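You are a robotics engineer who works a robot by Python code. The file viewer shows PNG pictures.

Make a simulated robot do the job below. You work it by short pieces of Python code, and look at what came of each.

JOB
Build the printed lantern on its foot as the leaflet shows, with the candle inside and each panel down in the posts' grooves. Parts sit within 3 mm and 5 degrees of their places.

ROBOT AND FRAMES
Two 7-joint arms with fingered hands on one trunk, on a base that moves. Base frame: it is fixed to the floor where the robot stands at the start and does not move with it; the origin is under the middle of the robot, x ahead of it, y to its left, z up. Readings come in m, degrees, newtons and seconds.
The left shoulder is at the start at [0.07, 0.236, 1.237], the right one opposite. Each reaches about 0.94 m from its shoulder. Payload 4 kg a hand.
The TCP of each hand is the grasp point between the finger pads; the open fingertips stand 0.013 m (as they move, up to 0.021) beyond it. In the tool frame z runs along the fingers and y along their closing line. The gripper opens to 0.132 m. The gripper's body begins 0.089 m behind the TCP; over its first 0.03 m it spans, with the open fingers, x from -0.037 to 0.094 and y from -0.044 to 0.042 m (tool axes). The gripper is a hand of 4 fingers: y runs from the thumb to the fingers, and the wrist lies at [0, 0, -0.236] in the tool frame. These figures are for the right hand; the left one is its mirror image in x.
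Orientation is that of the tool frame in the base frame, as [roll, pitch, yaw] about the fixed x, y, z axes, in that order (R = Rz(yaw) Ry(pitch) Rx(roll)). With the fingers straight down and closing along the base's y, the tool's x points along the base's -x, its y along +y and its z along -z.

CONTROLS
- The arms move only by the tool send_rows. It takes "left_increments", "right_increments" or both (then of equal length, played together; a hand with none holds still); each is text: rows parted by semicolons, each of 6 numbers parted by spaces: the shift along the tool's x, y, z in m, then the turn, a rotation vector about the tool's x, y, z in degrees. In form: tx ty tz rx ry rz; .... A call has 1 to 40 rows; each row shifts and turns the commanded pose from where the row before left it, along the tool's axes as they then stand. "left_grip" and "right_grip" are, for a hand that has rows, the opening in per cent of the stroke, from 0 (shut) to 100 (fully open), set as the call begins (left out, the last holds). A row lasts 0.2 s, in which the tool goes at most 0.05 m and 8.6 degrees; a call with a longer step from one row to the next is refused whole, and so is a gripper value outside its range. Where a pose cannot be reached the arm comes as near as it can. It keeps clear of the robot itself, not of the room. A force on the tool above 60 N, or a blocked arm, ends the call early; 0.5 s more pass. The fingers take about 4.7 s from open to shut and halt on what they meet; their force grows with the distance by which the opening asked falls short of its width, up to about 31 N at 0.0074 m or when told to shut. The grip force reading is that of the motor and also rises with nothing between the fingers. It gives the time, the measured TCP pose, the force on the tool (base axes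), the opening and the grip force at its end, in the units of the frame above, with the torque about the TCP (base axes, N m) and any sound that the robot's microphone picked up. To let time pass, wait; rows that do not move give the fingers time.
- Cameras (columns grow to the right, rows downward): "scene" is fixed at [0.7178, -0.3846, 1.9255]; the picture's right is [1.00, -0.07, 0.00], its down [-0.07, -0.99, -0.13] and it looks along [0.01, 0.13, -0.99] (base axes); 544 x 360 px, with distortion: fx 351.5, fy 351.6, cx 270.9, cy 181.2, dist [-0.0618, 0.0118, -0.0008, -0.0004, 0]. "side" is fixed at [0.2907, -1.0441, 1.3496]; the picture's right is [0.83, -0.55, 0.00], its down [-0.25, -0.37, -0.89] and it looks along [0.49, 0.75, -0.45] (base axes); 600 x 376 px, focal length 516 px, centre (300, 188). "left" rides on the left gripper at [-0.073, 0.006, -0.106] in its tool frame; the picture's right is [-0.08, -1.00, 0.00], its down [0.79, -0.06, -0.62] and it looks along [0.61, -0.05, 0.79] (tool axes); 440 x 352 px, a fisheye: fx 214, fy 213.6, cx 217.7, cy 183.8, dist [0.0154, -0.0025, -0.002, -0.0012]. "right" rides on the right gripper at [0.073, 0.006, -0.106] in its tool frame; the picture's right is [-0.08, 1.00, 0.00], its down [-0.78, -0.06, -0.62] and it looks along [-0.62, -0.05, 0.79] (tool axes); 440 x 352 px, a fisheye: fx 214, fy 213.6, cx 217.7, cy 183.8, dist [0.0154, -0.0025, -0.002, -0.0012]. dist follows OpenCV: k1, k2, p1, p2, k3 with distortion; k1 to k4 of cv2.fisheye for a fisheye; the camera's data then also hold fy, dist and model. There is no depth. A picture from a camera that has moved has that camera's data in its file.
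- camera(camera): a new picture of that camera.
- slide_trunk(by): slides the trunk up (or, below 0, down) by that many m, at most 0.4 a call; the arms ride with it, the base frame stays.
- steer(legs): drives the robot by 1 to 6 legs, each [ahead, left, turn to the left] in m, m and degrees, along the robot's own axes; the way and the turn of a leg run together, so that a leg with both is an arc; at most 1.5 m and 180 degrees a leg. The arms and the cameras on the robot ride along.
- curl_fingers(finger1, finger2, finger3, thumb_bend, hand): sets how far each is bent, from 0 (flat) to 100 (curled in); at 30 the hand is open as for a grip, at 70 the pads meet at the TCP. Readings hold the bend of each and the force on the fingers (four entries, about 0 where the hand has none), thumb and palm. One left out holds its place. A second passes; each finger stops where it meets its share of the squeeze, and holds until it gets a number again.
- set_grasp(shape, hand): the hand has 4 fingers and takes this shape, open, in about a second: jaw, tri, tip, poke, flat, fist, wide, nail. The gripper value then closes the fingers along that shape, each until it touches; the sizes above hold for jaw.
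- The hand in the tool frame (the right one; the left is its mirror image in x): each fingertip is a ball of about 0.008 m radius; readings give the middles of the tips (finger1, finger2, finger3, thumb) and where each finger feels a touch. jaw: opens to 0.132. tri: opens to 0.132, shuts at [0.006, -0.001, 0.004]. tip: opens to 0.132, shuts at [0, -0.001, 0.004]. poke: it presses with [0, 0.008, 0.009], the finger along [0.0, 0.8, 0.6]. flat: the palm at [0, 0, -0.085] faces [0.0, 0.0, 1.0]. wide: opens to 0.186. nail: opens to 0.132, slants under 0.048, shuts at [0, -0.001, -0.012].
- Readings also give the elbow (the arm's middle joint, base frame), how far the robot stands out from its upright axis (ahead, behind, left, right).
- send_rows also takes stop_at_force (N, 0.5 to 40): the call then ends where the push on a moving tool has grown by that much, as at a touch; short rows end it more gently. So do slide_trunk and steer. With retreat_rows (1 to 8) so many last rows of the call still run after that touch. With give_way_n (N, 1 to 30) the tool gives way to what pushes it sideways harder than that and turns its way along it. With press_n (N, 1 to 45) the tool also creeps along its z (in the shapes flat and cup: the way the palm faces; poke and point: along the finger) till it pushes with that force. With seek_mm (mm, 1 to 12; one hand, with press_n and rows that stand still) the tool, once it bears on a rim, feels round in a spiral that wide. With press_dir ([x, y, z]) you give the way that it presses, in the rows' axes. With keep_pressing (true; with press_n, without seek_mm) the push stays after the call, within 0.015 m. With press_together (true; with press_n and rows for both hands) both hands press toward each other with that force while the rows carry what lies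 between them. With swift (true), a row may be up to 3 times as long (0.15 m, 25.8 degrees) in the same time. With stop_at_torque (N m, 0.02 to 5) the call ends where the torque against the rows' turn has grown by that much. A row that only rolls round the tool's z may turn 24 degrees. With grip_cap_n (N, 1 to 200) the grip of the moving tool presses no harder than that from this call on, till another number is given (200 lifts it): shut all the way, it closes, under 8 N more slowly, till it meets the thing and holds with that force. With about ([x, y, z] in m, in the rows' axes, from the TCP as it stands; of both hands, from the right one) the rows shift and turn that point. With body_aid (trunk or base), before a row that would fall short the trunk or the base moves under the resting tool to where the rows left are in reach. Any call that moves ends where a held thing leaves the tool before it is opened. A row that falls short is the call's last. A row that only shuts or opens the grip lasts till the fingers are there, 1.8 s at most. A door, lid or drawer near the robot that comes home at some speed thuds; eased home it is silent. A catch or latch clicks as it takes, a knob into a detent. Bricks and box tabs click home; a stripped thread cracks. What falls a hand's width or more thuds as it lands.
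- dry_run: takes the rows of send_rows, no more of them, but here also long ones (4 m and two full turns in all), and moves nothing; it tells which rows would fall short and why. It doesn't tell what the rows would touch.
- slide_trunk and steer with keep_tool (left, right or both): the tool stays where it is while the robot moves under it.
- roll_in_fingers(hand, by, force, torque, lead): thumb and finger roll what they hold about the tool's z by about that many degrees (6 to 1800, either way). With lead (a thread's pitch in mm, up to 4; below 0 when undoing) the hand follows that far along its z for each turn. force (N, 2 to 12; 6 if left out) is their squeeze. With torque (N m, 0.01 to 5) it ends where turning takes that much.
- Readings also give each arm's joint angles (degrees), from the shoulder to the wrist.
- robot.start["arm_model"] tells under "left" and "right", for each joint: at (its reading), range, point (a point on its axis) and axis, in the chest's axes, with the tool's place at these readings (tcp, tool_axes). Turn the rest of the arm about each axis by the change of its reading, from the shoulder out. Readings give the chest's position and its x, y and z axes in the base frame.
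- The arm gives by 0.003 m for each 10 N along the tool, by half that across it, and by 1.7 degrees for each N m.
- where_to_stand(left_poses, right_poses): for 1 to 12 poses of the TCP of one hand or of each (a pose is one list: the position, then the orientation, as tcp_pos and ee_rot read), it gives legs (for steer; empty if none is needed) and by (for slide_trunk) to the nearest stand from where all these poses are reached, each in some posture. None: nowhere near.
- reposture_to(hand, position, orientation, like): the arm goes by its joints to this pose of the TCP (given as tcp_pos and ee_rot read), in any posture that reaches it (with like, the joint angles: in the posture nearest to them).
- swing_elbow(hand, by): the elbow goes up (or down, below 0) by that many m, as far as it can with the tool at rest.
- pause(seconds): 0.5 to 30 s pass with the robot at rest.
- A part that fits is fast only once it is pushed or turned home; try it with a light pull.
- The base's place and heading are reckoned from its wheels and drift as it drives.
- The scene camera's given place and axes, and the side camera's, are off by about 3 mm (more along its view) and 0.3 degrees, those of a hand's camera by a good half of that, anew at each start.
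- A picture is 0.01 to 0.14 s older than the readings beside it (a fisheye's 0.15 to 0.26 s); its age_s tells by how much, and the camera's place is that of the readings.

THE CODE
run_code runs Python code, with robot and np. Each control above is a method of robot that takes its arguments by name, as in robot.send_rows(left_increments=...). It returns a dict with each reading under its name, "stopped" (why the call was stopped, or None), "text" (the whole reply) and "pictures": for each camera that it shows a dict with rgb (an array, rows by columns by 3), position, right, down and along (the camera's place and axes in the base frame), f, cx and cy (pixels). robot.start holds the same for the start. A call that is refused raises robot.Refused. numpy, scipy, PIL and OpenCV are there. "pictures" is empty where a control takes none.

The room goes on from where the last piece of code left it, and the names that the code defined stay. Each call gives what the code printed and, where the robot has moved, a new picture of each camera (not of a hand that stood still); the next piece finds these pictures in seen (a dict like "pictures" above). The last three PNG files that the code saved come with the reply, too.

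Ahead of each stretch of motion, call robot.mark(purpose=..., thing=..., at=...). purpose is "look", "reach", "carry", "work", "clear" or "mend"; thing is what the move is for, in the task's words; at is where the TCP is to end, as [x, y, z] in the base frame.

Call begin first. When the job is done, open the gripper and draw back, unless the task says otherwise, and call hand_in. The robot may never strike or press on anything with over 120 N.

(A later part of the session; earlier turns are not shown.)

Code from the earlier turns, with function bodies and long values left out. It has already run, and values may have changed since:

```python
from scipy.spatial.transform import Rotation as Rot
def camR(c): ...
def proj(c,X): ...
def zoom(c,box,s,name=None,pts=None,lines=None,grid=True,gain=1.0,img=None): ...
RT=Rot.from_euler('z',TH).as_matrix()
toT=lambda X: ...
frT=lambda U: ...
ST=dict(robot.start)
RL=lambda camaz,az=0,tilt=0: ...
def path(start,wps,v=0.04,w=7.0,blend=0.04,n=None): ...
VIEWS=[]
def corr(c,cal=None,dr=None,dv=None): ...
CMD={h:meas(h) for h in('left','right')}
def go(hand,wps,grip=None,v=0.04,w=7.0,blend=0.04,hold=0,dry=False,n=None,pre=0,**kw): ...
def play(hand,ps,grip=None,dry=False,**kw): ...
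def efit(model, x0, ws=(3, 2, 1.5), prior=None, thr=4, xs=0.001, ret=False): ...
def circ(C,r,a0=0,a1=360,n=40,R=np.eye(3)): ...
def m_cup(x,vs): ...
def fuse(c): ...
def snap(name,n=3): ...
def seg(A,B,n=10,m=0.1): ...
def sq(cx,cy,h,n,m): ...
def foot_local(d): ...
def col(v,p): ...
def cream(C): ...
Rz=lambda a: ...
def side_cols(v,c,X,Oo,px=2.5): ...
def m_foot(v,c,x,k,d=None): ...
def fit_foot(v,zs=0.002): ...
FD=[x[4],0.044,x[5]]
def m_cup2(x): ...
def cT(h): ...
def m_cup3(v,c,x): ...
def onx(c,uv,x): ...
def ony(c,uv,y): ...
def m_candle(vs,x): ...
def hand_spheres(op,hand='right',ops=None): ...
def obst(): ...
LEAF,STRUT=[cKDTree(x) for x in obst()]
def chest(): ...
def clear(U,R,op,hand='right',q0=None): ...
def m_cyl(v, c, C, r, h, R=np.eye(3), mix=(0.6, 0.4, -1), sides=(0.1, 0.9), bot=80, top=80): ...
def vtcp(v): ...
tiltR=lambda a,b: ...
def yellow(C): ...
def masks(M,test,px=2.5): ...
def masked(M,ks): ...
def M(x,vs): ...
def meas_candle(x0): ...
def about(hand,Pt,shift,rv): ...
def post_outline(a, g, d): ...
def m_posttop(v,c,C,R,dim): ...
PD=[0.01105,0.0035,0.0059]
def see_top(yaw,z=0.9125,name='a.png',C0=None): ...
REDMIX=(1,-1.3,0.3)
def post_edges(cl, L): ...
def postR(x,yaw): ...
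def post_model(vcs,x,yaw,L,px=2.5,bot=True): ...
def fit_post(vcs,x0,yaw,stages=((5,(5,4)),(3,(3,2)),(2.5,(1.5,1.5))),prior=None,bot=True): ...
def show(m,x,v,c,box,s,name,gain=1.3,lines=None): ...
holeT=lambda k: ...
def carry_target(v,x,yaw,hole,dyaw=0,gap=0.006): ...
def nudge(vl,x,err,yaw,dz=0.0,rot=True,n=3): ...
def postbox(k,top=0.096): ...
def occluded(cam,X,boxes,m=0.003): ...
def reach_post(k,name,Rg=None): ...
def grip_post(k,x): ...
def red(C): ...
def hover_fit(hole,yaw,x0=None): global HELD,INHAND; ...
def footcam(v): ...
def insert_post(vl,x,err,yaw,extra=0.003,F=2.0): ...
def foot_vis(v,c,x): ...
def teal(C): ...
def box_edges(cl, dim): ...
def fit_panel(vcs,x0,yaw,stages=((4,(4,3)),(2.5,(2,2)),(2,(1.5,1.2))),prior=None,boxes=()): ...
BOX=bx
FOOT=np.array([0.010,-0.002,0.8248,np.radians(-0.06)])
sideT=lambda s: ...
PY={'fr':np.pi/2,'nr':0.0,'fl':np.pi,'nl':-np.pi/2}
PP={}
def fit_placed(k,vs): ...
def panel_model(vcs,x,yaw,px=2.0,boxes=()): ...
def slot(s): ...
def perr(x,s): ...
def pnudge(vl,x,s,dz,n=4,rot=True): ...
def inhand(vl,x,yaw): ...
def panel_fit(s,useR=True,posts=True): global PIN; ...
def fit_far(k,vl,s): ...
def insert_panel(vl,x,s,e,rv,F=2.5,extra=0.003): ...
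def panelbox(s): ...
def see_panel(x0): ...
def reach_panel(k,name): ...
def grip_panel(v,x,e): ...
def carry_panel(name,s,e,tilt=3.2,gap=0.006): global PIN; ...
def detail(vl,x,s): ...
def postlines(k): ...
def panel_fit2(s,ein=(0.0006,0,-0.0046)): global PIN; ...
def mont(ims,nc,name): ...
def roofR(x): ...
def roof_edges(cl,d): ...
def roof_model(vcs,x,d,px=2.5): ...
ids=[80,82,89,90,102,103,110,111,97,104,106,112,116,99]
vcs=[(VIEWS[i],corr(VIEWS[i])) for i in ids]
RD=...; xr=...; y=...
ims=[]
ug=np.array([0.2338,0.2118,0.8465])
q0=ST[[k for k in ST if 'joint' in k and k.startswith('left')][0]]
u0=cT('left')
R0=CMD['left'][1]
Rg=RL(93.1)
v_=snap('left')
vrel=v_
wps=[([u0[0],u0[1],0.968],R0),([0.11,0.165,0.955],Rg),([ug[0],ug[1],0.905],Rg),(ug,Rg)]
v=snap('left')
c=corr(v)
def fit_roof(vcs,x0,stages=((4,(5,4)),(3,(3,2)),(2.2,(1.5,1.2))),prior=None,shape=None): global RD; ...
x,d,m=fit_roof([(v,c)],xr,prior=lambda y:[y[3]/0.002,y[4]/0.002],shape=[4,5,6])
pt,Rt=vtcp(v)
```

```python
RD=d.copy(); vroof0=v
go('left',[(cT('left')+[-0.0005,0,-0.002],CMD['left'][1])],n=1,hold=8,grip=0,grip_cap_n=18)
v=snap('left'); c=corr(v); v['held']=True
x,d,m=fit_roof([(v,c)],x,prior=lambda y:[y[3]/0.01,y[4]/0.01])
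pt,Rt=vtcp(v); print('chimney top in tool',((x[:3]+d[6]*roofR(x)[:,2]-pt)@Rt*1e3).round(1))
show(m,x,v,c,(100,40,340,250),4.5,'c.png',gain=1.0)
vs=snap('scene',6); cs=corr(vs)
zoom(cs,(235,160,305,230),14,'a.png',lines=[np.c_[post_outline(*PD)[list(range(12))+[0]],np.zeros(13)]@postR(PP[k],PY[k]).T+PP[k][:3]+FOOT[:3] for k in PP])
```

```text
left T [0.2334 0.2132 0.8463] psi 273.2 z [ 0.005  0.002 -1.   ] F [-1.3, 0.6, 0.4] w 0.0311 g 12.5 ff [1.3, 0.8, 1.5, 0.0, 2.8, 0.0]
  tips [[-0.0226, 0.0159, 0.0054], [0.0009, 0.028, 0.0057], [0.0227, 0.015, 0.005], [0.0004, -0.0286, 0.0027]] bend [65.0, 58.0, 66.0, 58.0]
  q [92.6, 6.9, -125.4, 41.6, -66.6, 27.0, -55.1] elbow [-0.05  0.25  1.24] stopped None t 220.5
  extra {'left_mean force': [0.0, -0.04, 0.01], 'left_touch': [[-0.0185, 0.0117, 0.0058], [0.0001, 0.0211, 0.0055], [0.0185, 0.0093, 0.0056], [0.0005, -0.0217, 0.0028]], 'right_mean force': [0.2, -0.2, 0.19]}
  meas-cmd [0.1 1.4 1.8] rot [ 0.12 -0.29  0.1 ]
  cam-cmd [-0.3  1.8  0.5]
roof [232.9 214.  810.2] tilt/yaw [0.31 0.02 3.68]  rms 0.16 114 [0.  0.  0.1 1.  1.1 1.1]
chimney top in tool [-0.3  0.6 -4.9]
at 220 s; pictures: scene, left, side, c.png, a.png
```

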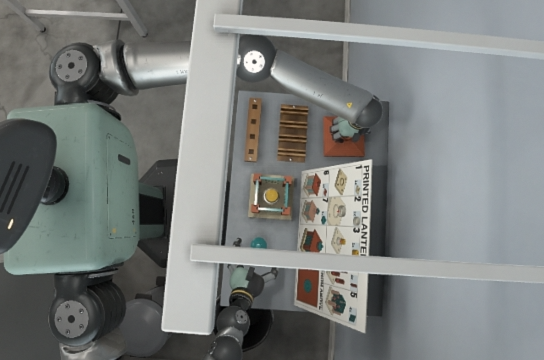

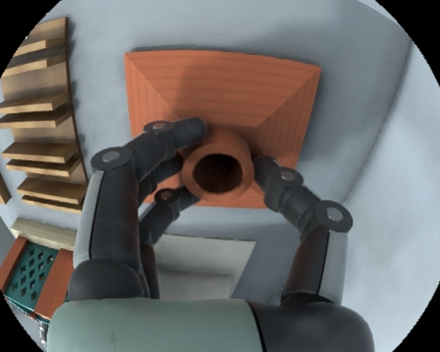

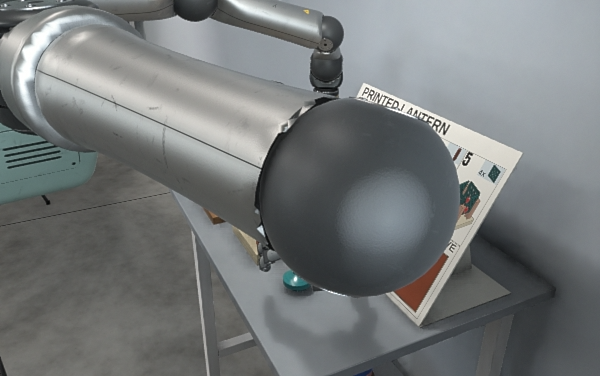

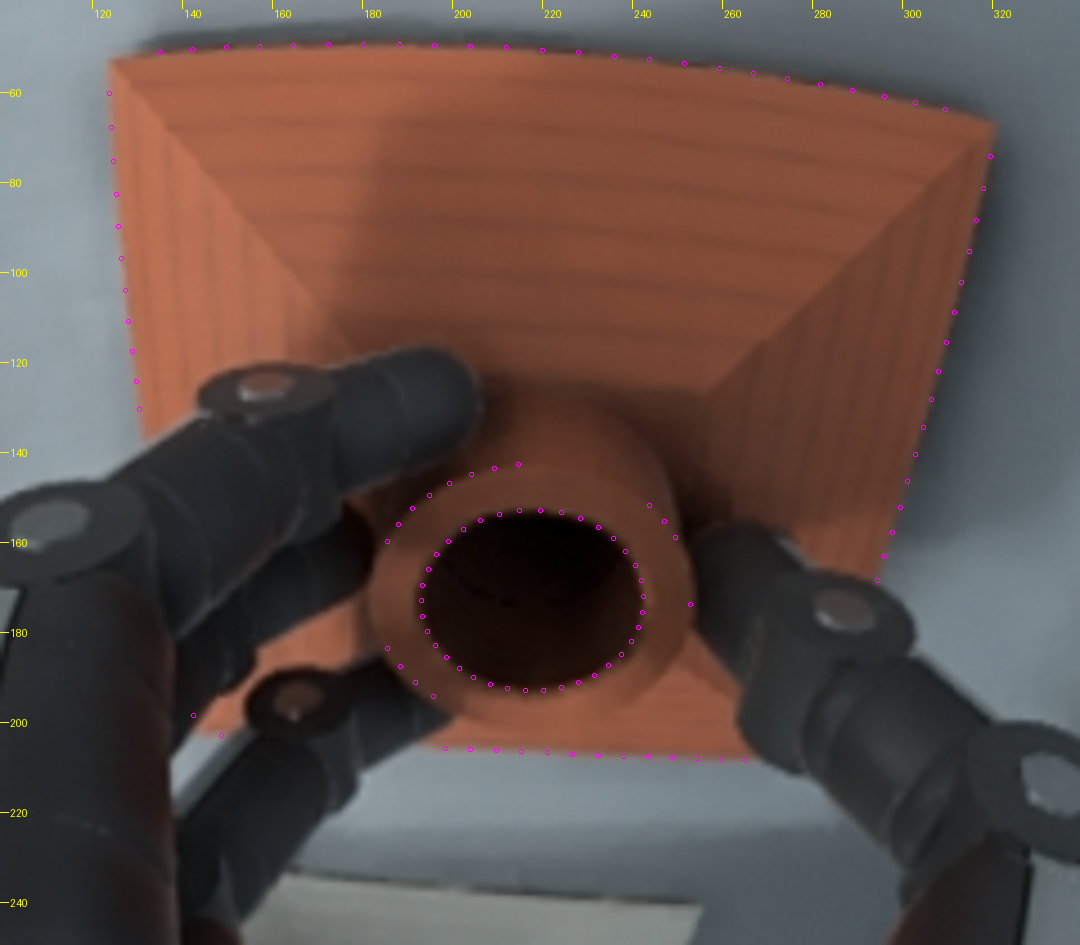

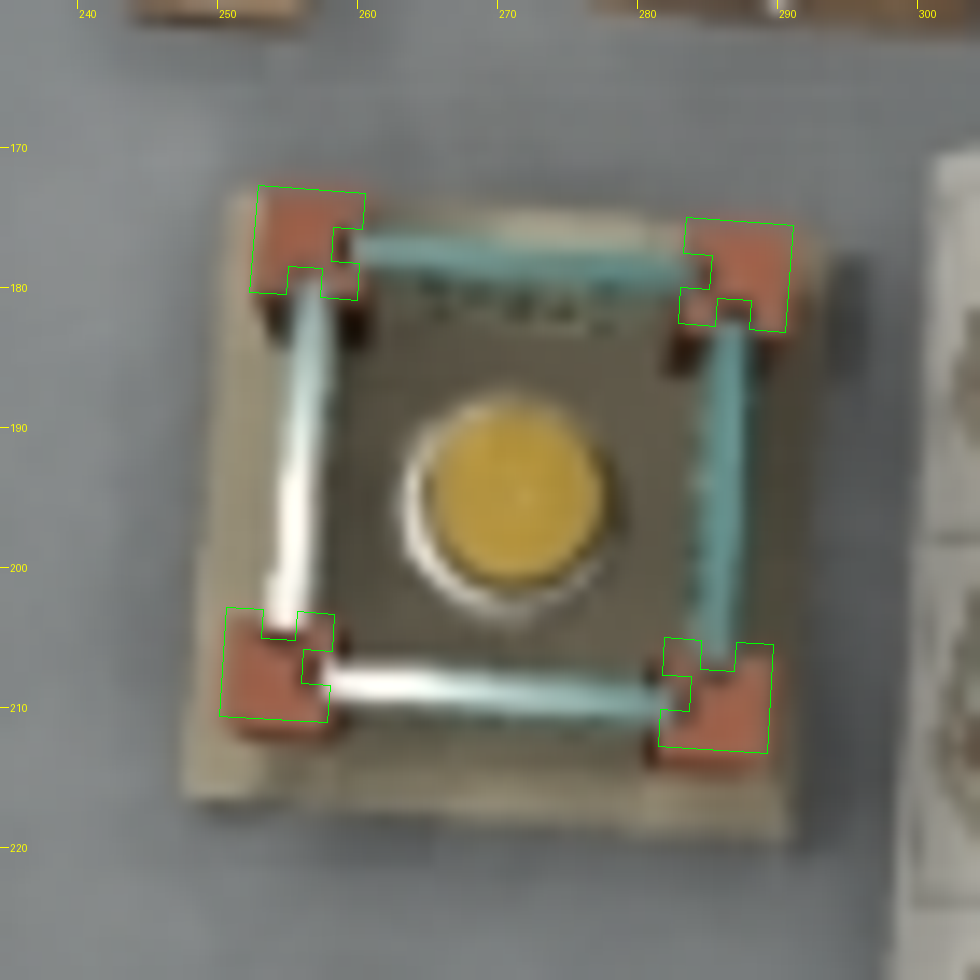

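```python
yel=lambda c_:(c_[:,0]>1.8*c_[:,2])&(c_[:,1]>1.6*c_[:,2])&(c_[:,1]>0.7*c_[:,0])
ims=[]; V=[]
for i in (83,91,104,106,112,116):
    v_=VIEWS[i]; V.append((v_,v_['fc']))
csf=dict(cs); csf['position']=cs['position']-FOOT[:3]; V.append((vs,csf))
def mc(y):
    out=[]
    for v_,c_ in V:
        dd=c_['position']-y[:3]; az=np.degrees(np.arctan2(dd[1],dd[0])); X,T,o=circ(y[:3],y[3],az+95,az+265,20); out.append((v_,c_,X,T,dict(out=o,mix=(.6,.4,-1),sign=-1)))
    return out
y=np.array([0.001,0,0.05,0.019])
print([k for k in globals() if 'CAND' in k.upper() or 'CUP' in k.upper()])
for px,ws in((4,(5,4)),(3,(3,2)),(2.5,(2,1.5))):
    ks=masks(mc(y),yel,px); y,i=efit(lambda y:masked(mc(y),ks),y,ws=ws); print((y*1e3).round(1),i['rms'],i['n'],(i['sg']*1e3).round(2))
for v_,c_ in V[:6]:
    p=proj(c_,y[None,:3])[0]; ims.append(zoom(c_,(p[0]-30,p[1]-32,p[0]+30,p[1]+23),8,gain=1.2,lines=[circ(y[:3],y[3])[0]]))
mont(ims,3,'a.png')
```

```text
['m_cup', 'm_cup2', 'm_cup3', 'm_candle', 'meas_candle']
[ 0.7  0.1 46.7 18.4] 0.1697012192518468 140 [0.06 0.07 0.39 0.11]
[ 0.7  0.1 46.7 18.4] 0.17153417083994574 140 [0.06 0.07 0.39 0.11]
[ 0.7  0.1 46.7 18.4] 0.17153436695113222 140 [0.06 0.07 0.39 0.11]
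at 220 s; pictures: a.png
```

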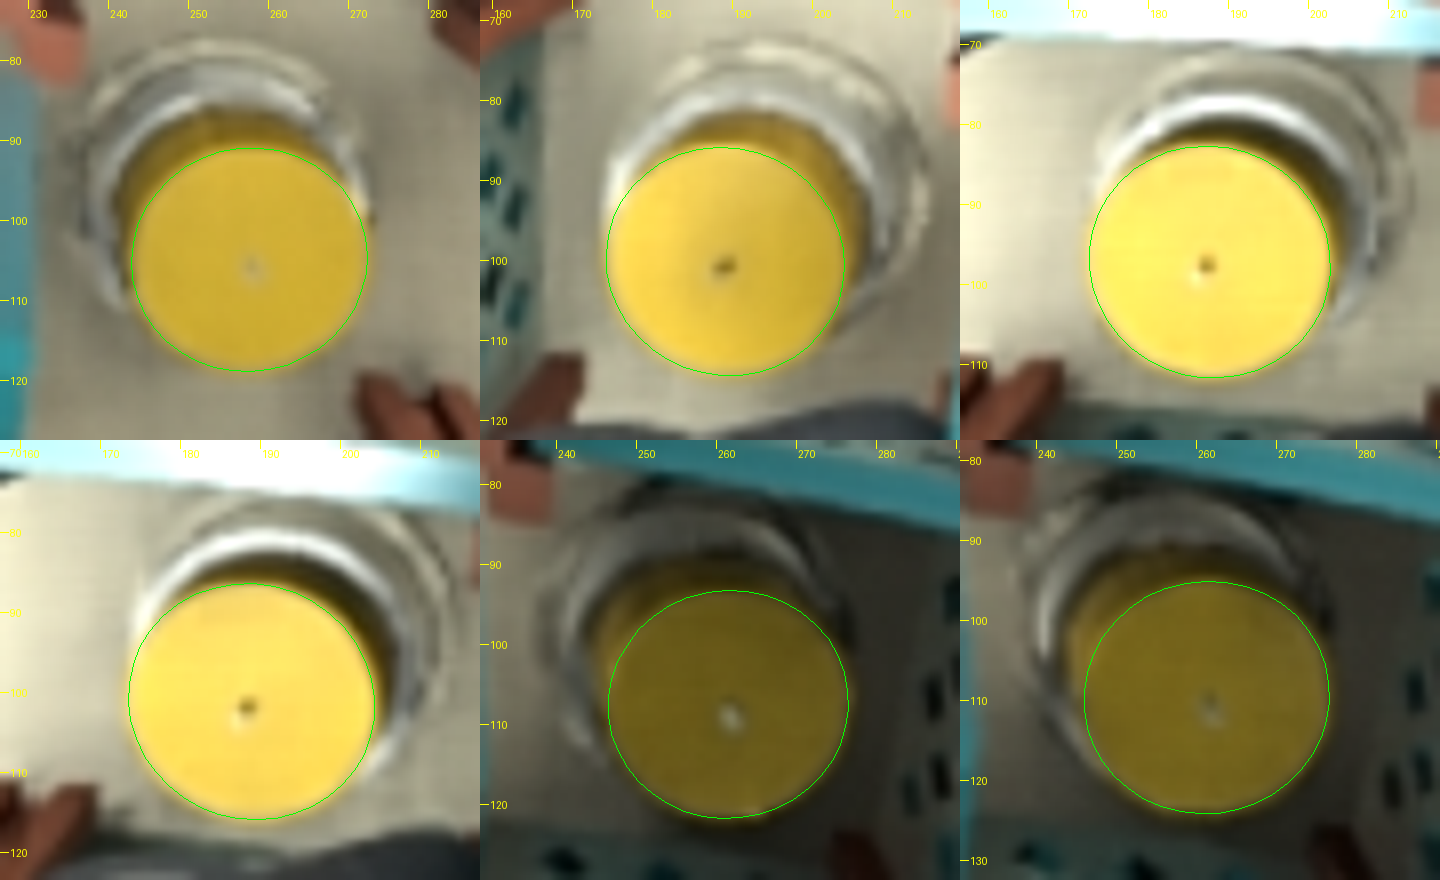

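```python
RIN=((x[:3]-pt)@Rt,Rt.T@roofR(x)); print(RIN[0])
u0=cT('left'); R0=CMD['left'][1]; Rp=Rz(-x[5])@R0
uh=FOOT[:3]+[0.0005,0.0,0.096+0.022+RD[1]]-RT.T@Rp@RIN[0]
robot.mark(purpose='carry',thing='roof',at=[float(t) for t in frT(uh-[0,0,0.024])])
wps=[([u0[0],u0[1],0.93],R0),([0.075,0.185,uh[2]+0.012],Rp),([uh[0],uh[1],uh[2]+0.012],Rp),(uh,Rp)]
ps=path(CMD['left'],[(frT(U),R) for U,R in wps],0.026,8,0.04)
E_=sq(0,0,RD[0],15,0)[0]
print(min(LEAF.query(E_+toT(p)-[0,0,0.04])[0].min() for p,R in ps),len(ps))
go('left',wps,v=0.026,w=8,blend=0.04,pre=1)
def roof_see(useR=True):
    global RIN
    vl,vr=snap('left'),snap('right'); vl['held']=True; c=corr(vl); pt,Rt=vtcp(vl)
    R=Rt@RIN[1]; yw=np.arctan2(R[1,0],R[0,0]); x0=np.r_[pt+Rt@RIN[0],Rot.from_matrix(R@Rz(-yw)).as_rotvec()[:2],yw]
    x,d,m=fit_roof([(vl,c)],x0); RIN=((x[:3]-pt)@Rt,Rt.T@roofR(x)); print('in hand',(RIN[0]*1e3).round(1),'vs foot',((x[:3]-FOOT[:3])*1e3).round(1))
    show(m,x,vl,c,(100,20,340,230),4.5,'a.png',gain=1.0)
    return vl,vr,x
vl,vr,x=roof_see(); cr=footcam(vr)
def rooflines(xf):
    R=roofR(xf); o=np.array([[1,1],[1,-1],[-1,-1],[-1,1],[1,1]])*RD[0]; o=np.vstack([np.linspace(o[j],o[j+1],8) for j in range(4)])
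    return [np.c_[o,np.full(len(o),z)]@R.T+xf[:3] for z in(0,-RD[1])]
zoom(cr,(150,195,310,285),7,'b.png',gain=1.3); zoom(cr,(150,195,310,285),7,'c.png',lines=rooflines(x-np.r_[FOOT[:3],0,0,0]))
```

```text
[-0.00047279  0.00079931  0.03534852]
0.03750724528218823 20
left T [ 0.0113 -0.0026  0.9862] psi 269.8 z [ 0.007 -0.002 -1.   ] F [0.1, 0.3, -4.9] w 0.0289 g 18.2 ff [7.4, 5.5, 6.0, 0.0, 15.4, 0.0]
  tips [[-0.0228, 0.0149, 0.0047], [0.0009, 0.028, 0.0057], [0.0231, 0.0134, 0.0048], [0.0003, -0.0265, 0.0024]] bend [66.0, 58.0, 68.0, 59.0]
  q [116.6, 10.0, -109.0, 108.7, -68.0, 19.8, 0.0] elbow [-0.09  0.26  1.38] stopped None t 225.0
  extra {'left_touch': [[-0.0196, 0.0114, 0.0044], [0.0, 0.0215, 0.0048], [0.0183, 0.0112, 0.0049], [-0.0008, -0.02, 0.0028]]}
  meas-cmd [-0.  -0.1 -0.6] rot [-0.1  -0.4   0.38]
  cam-cmd [-1.   1.7 -1.7]
  cam-cmd [ 1.5  1.2 -1.3]
roof [ 10.2  -1.1 950.3] tilt/yaw [ 0.2  -0.8  -0.61]  rms 0.18 109 [0.  0.  0.1 1.  1.1 1.2]
in hand [-0.7  1.3 35.4] vs foot [  0.2   0.9 125.5]
rightcam shift [-0.1  0.1  1.2  0.1] 0.14 38
at 225 s; pictures: scene, left, side, a.png, b.png, c.png
```

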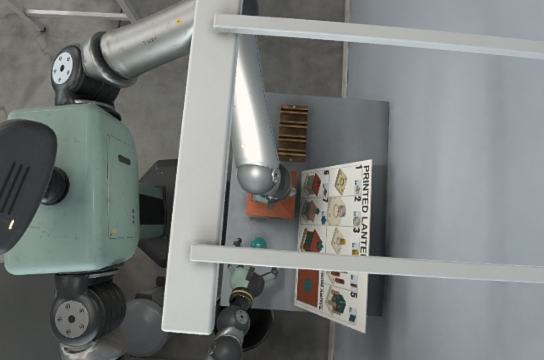

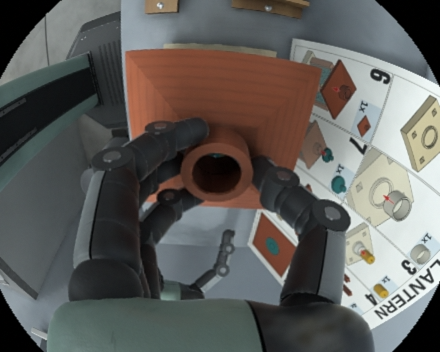

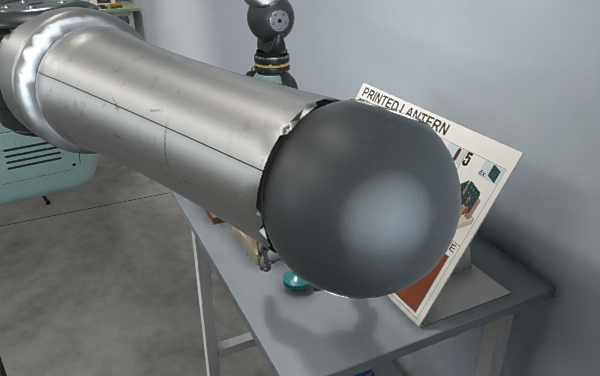

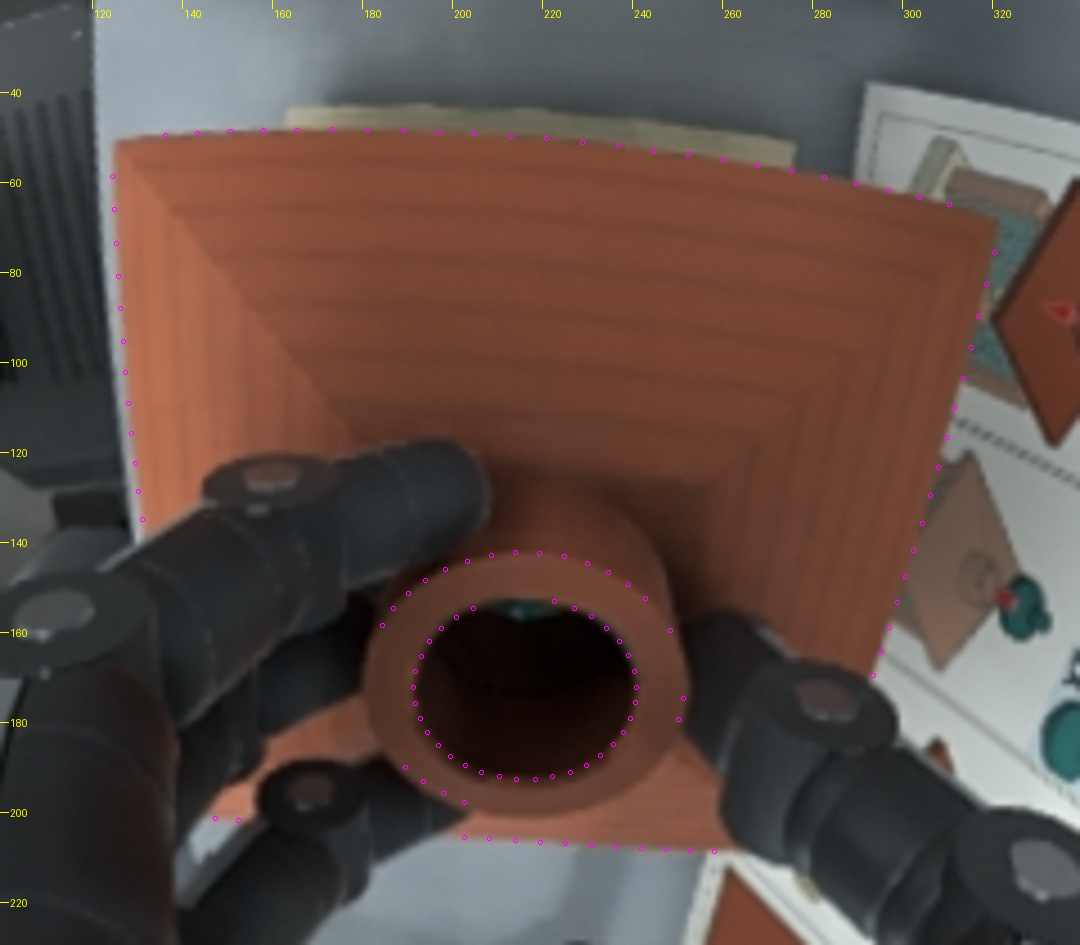

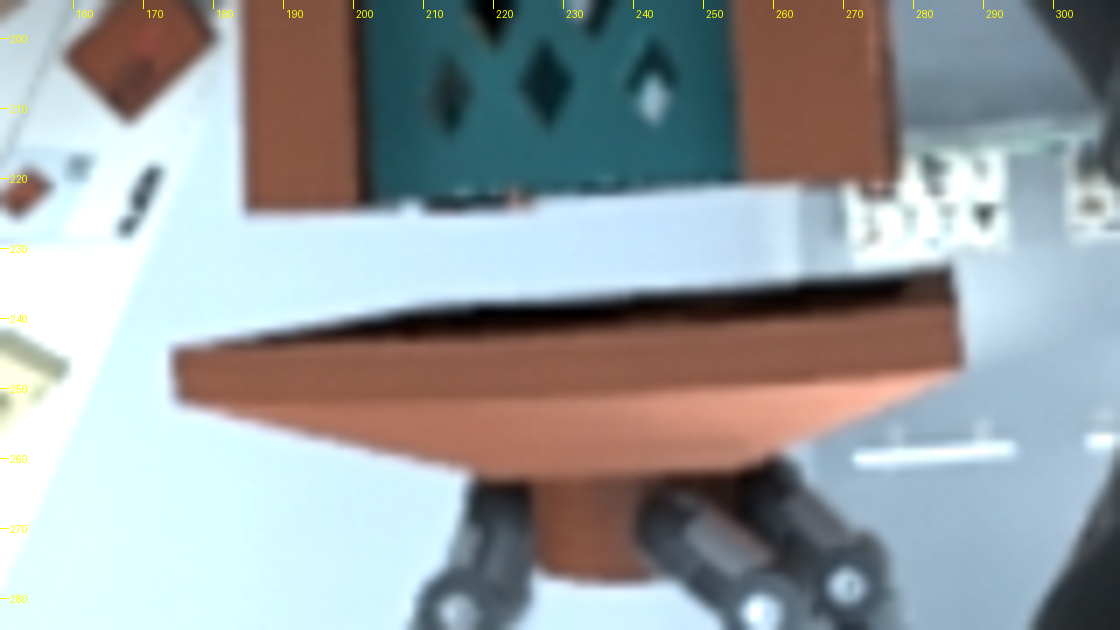

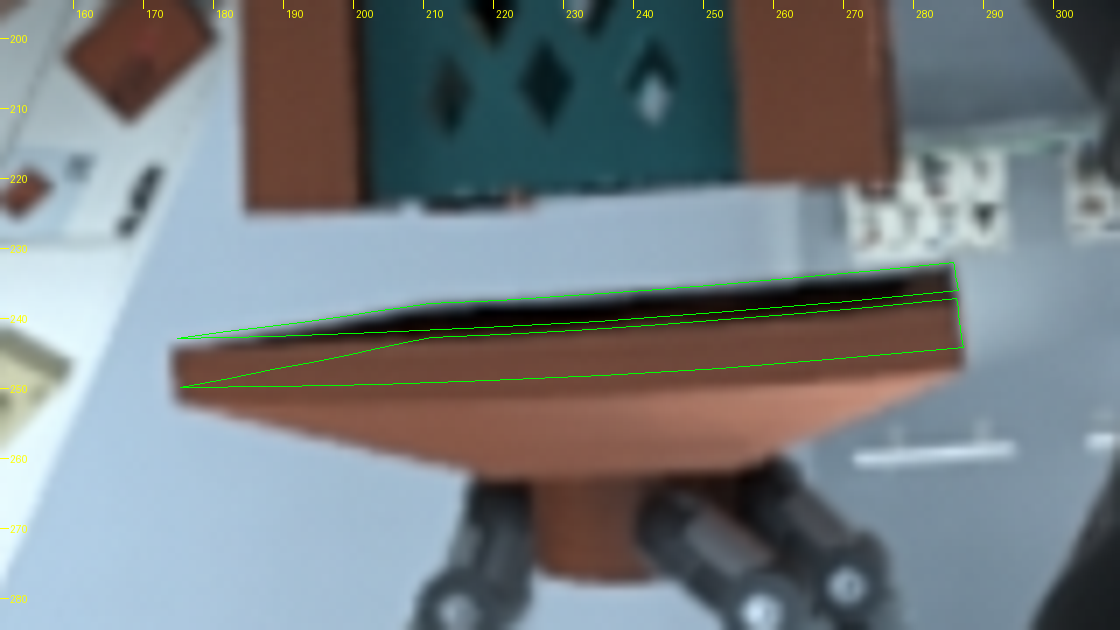

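```python
print(FD)
vr=snap('right',12); cr=footcam(vr)
a=np.asarray(vr['rgb'],float); g=255*np.clip(a/70,0,1)**0.7
zoom(cr,(165,222,295,256),9,'b.png',img=g)
def foot_strip(vl):
    c=corr(vl); h=FD[0] if np.ndim(FD) else FD
    def m(y):
        R=Rz(y[3]); o=[]
        for A,B,out,n in(([-h+0.003,h,0],[h-0.003,h,0],[0,1,0],40),([-h,h-0.0018,0],[-h,h-0.0038,0],[-1,0,0],5),([h,h-0.0018,0],[h,h-0.0038,0],[1,0,0],5)):
            X,T=seg(A,B,n,0); o.append((vl,c,X@R.T+y[:3],T@R.T,dict(out=R@np.array(out,float),mix=[.8,.7,-.3],sign=-1)))
        return o
    y,i=efit(m,FOOT.copy(),ws=(2.5,2,1.5),prior=lambda y:[(y[2]-FOOT[2])/0.0006]); print('foot',(y[:3]*1e3).round(1),np.degrees(y[3]).round(2),round(i['rms'],2),i['n'])
    zoom(c,(150,30,290,70),8,'a.png',pts=np.vstack([e[2] for e in m(y)]))
    R=Rz(y[3]); d=dict(c); d['position']=R.T@(c['position']-y[:3]); d['right'],d['down'],d['along']=camR(c)@R; vl['fc']=d; vl['foot']=y; return d
cl=foot_strip(vl)
xf=x-np.r_[vl['foot'][:3],0,0,vl['foot'][3]]
xf1,_,_=fit_roof([(vl,cl)],xf)
xf2,d2,m=fit_roof([(vl,cl),(vr,cr)],xf1+[0,0,0.001,0,0,0],shape=[0,1,4,5,6])
xf3,d3,m3=fit_roof([(vr,cr)],xf2,shape=[0,1],prior=lambda y:[(y[1]-xf1[1])/0.0002,(y[5]-xf1[5])/0.002])
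zoom(cr,(150,195,310,285),7,'c.png',pts=np.vstack([e[2] for e in m(xf2) if e[0] is vr]),lines=postlines('nr')+postlines('fr'))
```

```text
[np.float64(0.06816281973441933), 0.044, np.float64(0.007411085308952719)]
  cam-cmd [ 1.5  1.2 -1.3]
rightcam shift [-0.1  0.1  1.2  0.1] 0.13 38
foot [ 10.4  -1.3 821.6] 0.14 0.22 51
roof [ -0.2   0.2 128.7] tilt/yaw [ 0.2  -0.8  -0.76]  rms 0.18 109 [0.  0.  0.1 1.  1.1 1.2]
roof [ -0.2   0.3 129. ] tilt/yaw [ 0.43 -0.89 -0.65] [65.5 10.3 24.  21.  21.1 14.5 40.6] rms 0.34 174 [0.  0.1 0.2 1.9 1.  1.2 0.1 0.1 0.1 0.1 0.3]
roof [ 19.6   0.2 131.7] tilt/yaw [ 3.47 -0.48 -0.73] [84.1  9.7 24.  21.  20.7 14.5 40.3] rms 0.17 88 [58.4  0.2  2.2  1.5  2.3  1.9 58.3  2.7]
at 225 s; pictures: b.png, a.png, c.png
```

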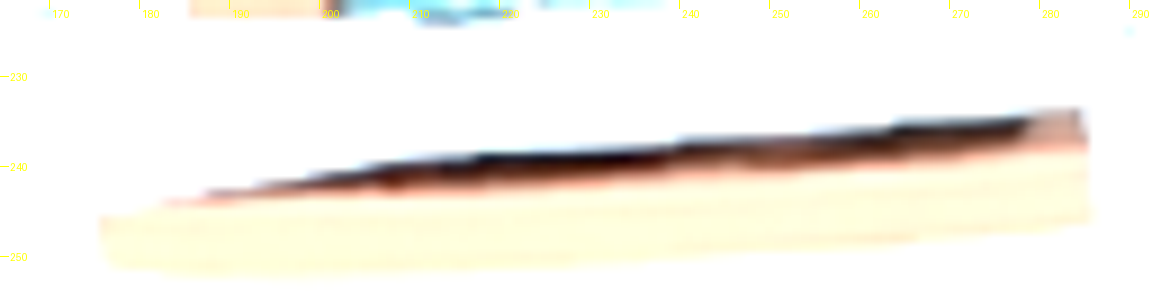

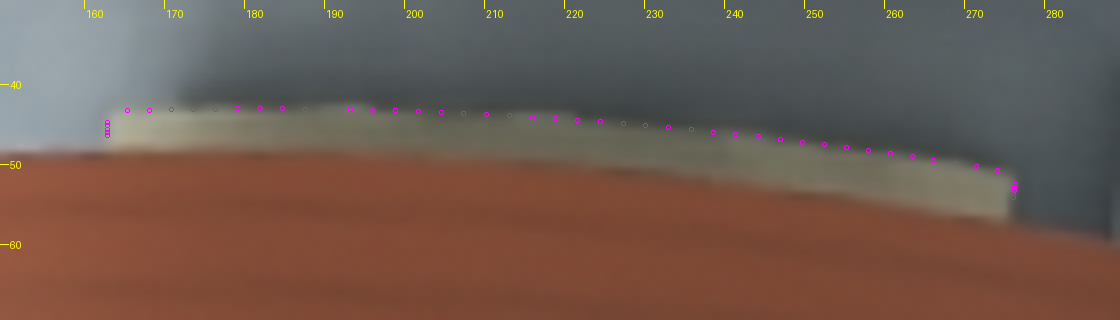

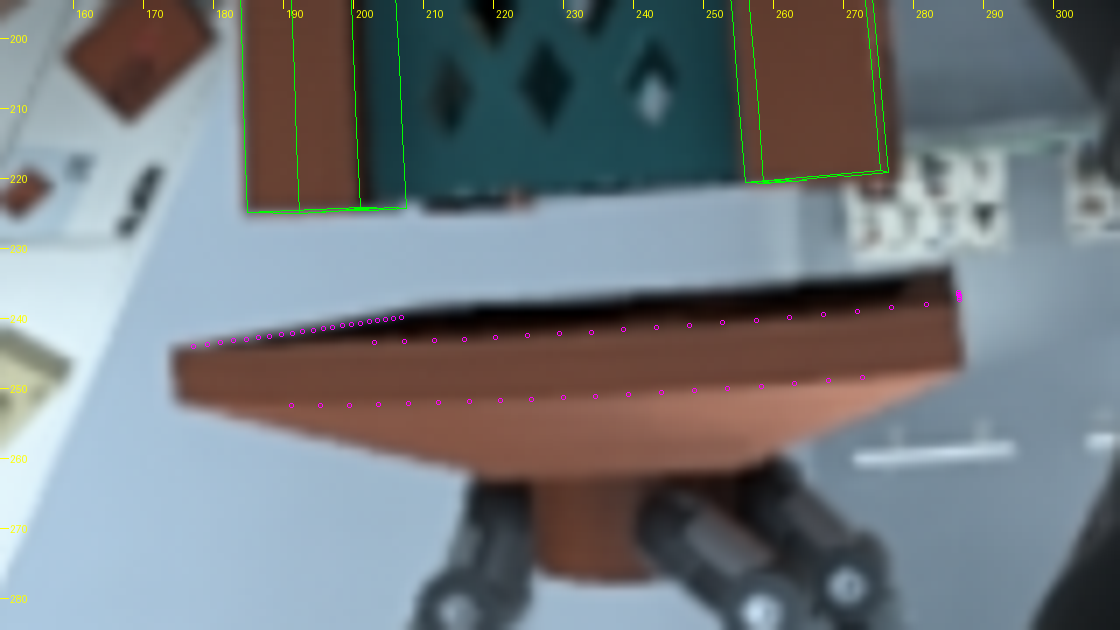

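```python
RD=np.array([0.0656,0.0102,0.024,0.020,0.0208,0.0145,0.0404])
pb=cT('left')+vtcp(vl)[1]@(RIN[0]+[0,0,RD[1]])
u1,R1=about('left',pb,np.array([0.0003,0.0001,-0.019]),np.radians([-0.5,0.8,0.8]))
play('left',path(CMD['left'],[(frT(u1),R1)],n=5))
def roof_meas():
    vl,vr,x=roof_see(); cr=footcam(vr); cl=foot_strip(vl)
    xf=x-np.r_[vl['foot'][:3],0,0,vl['foot'][3]]
    xf1,_,_=fit_roof([(vl,cl)],xf)
    zoom(cr,(150,185,310,275),7,'c.png',lines=rooflines(xf1)); zoom(cr,(150,185,310,275),7,'b.png',gain=1.3)
    return vl,vr,xf1
vl,vr,xf=roof_meas()
```

```text
left T [ 1.210e-02 -7.000e-04  9.682e-01] psi 270.0 z [-0.005 -0.012 -1.   ] F [0.3, 0.0, -3.8] w 0.0284 g 17.9 ff [7.5, 5.4, 5.9, 0.0, 15.2, 0.1]
  tips [[-0.0228, 0.0149, 0.0047], [0.0009, 0.028, 0.0057], [0.0231, 0.0134, 0.0048], [0.0003, -0.0265, 0.0024]] bend [66.0, 58.0, 67.0, 59.0]
  q [114.4, 10.0, -110.2, 108.1, -66.9, 18.2, -0.3] elbow [-0.08  0.26  1.37] stopped None t 226.3
  extra {'left_touch': [[-0.0189, 0.0115, 0.0049], [-0.0012, 0.0216, 0.0058], [0.0181, 0.0115, 0.0056], [0.0002, -0.0202, 0.0032]]}
  meas-cmd [-0.1  1.3  0.4] rot [-0.2  -0.5  -0.22]
  cam-cmd [-0.1  2.2 -1.7]
  cam-cmd [ 1.3  1.2 -1.2]
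roof [1.11e+01 4.00e-01 9.32e+02] tilt/yaw [ 0.36 -0.35 -0.25]  rms 0.18 116 [0.  0.  0.1 1.  1.1 1.2]
in hand [-1.1  1.2 35.2] vs foot [  1.1   2.4 107.2]
rightcam shift [-0.2  0.1  1.1  0. ] 0.17 38
foot [ 1.100e+01 -7.000e-01  8.228e+02] -0.02 0.3 51
roof [1.000e-01 1.100e+00 1.092e+02] tilt/yaw [ 0.36 -0.35 -0.24]  rms 0.18 116 [0.  0.  0.1 1.  1.1 1.2]
at 226 s; pictures: scene, left, side, a.png, c.png, b.png
```

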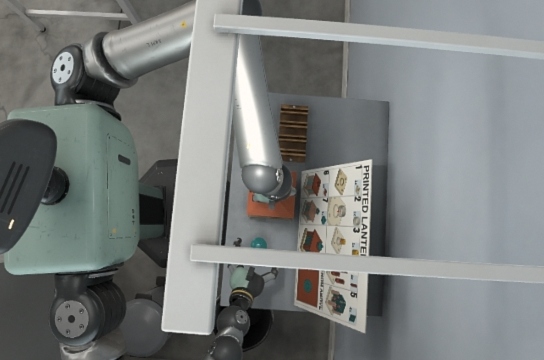

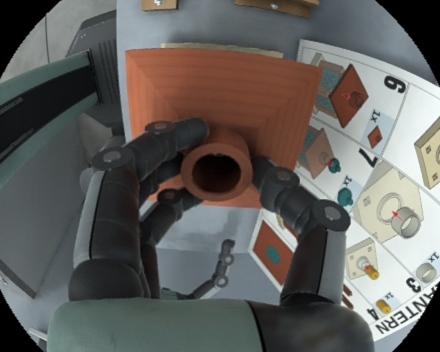

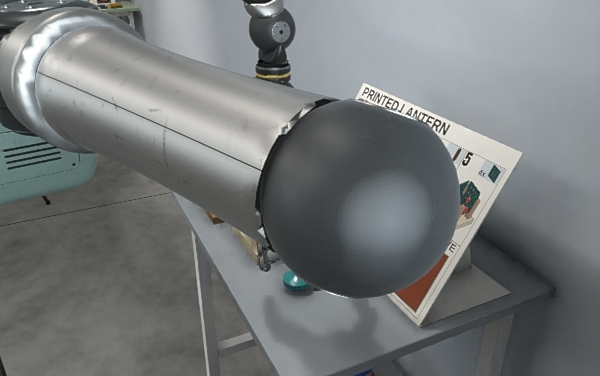

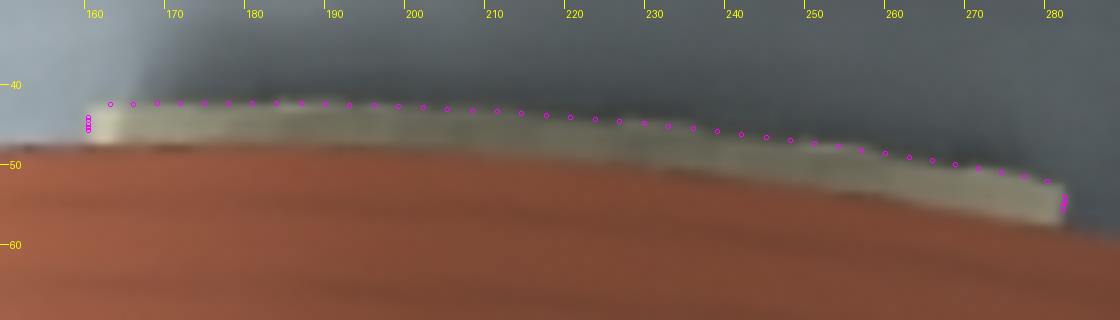

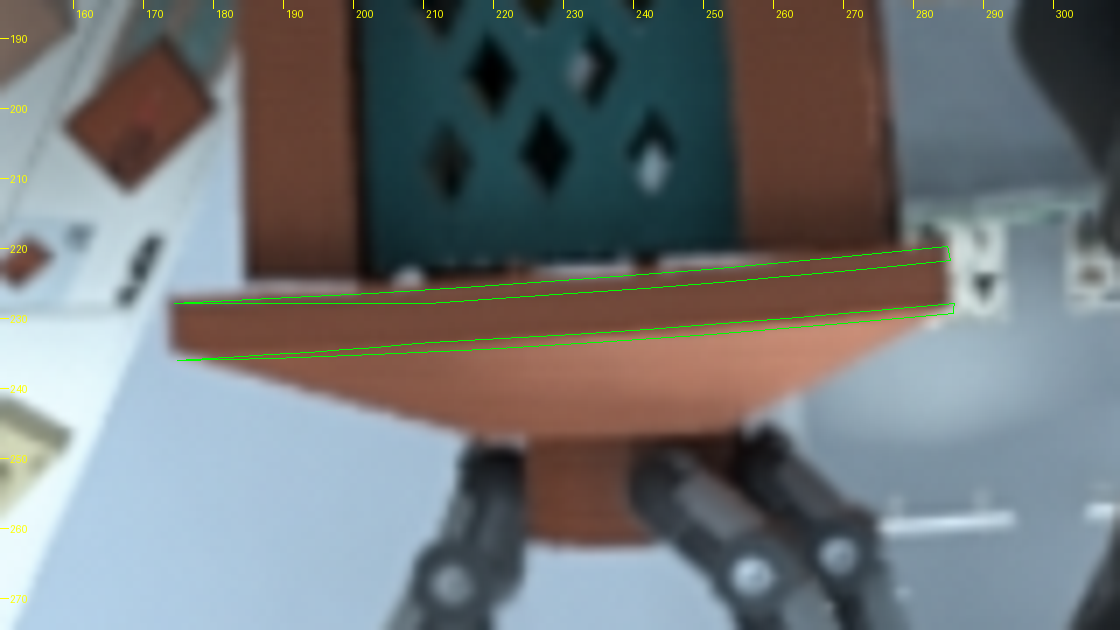

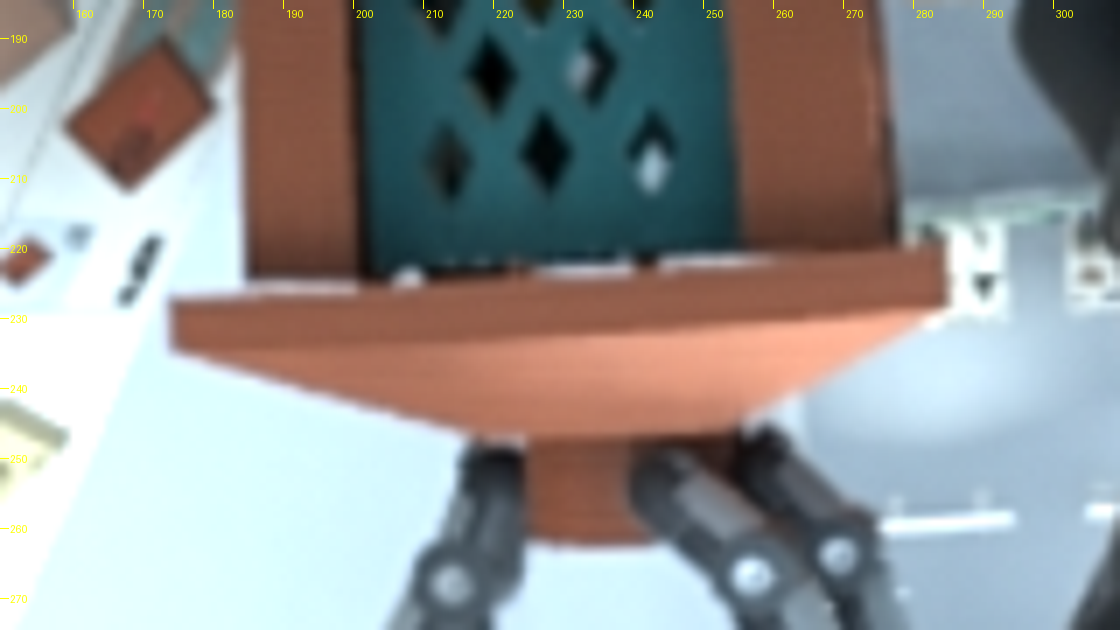

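```python
u0=cT('left'); z0=ST['left_tcp_pos'][2]
ps=[(frT(u0+[-0.0002*min(1,j/2),-0.0006*min(1,j/2),-0.0014*j]),CMD['left'][1]) for j in range(1,12)]
r=play('left',ps,stop_at_force=4.0); print('down',(z0-ST['left_tcp_pos'][2])*1e3, ST.get('left_torque'), r['text'][-400:])
vl,vr,xf=roof_meas()
```

```text
left T [ 0.0123 -0.0016  0.9599] psi 270.0 z [-0.007 -0.01  -1.   ] F [0.2, 0.2, -2.5] w 0.0284 g 18.5 ff [7.6, 5.6, 5.8, 0.1, 15.5, 0.0]
  tips [[-0.0228, 0.0149, 0.0047], [0.0009, 0.028, 0.0057], [0.0231, 0.0134, 0.0048], [0.0003, -0.0265, 0.0024]] bend [66.0, 58.0, 67.0, 59.0]
  q [113.6, 9.8, -110.6, 107.9, -66.6, 17.4, -0.4] elbow [-0.08  0.26  1.37] stopped stopped in row 8 (left hand): the force on the tool changed by as much as was asked; the commanded pose now lies on the row's line, as far along as the tool got t 228.3
  extra {'left_touch': [[-0.0189, 0.0106, 0.0052], [-0.0007, 0.0216, 0.005], [0.0181, 0.0113, 0.0049], [0.0008, -0.0198, 0.0023]], 'stopped in row 8 (left hand)': "the force on the tool changed by as much as was asked; the commanded pose now lies on the row's line, as far along as the tool got"}
  meas-cmd [0.3 0.9 7.5] rot [-0.1  -0.4  -0.22]
  CMD reset
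down 8.299999999999974 None  (down, up): [-0.717, 0.223]
robot x, y, heading: [0.2928, -0.2959, 0.2]
stands out: [0.516, 0.288, 0.333, 0.65]
chest position: [0.2965, -0.2962, 1.2369]
chest axes: [[1.0, 0.0043, -0.0032], [-0.0043, 1.0, 0.0015], [0.0032, -0.0015, 1.0]]
stopped in row 8 (left hand): the force on the tool changed by as much as was asked; the commanded pose now lies on the row's line, as far along as the tool got
  cam-cmd [-0.9  0.6 -0.1]
  cam-cmd [ 1.3  1.  -1.4]
roof [ 1.070e+01 -7.000e-01  9.247e+02] tilt/yaw [ 0.4  -0.11 -0.35]  rms 0.19 111 [0.  0.  0.1 1.  1.1 1.2]
in hand [-1.1  1.3 35.2] vs foot [ 0.7  1.3 99.9]
rightcam shift [-0.2  0.1  1.3  0.1] 0.18 38
foot [ 10.4  -1.9 824.3] -0.0 0.4 51
roof [  0.3   1.2 100.4] tilt/yaw [ 0.4  -0.11 -0.35]  rms 0.19 111 [0.  0.  0.1 1.  1.1 1.2]
at 228 s; pictures: scene, left, side, a.png, c.png, b.png
```

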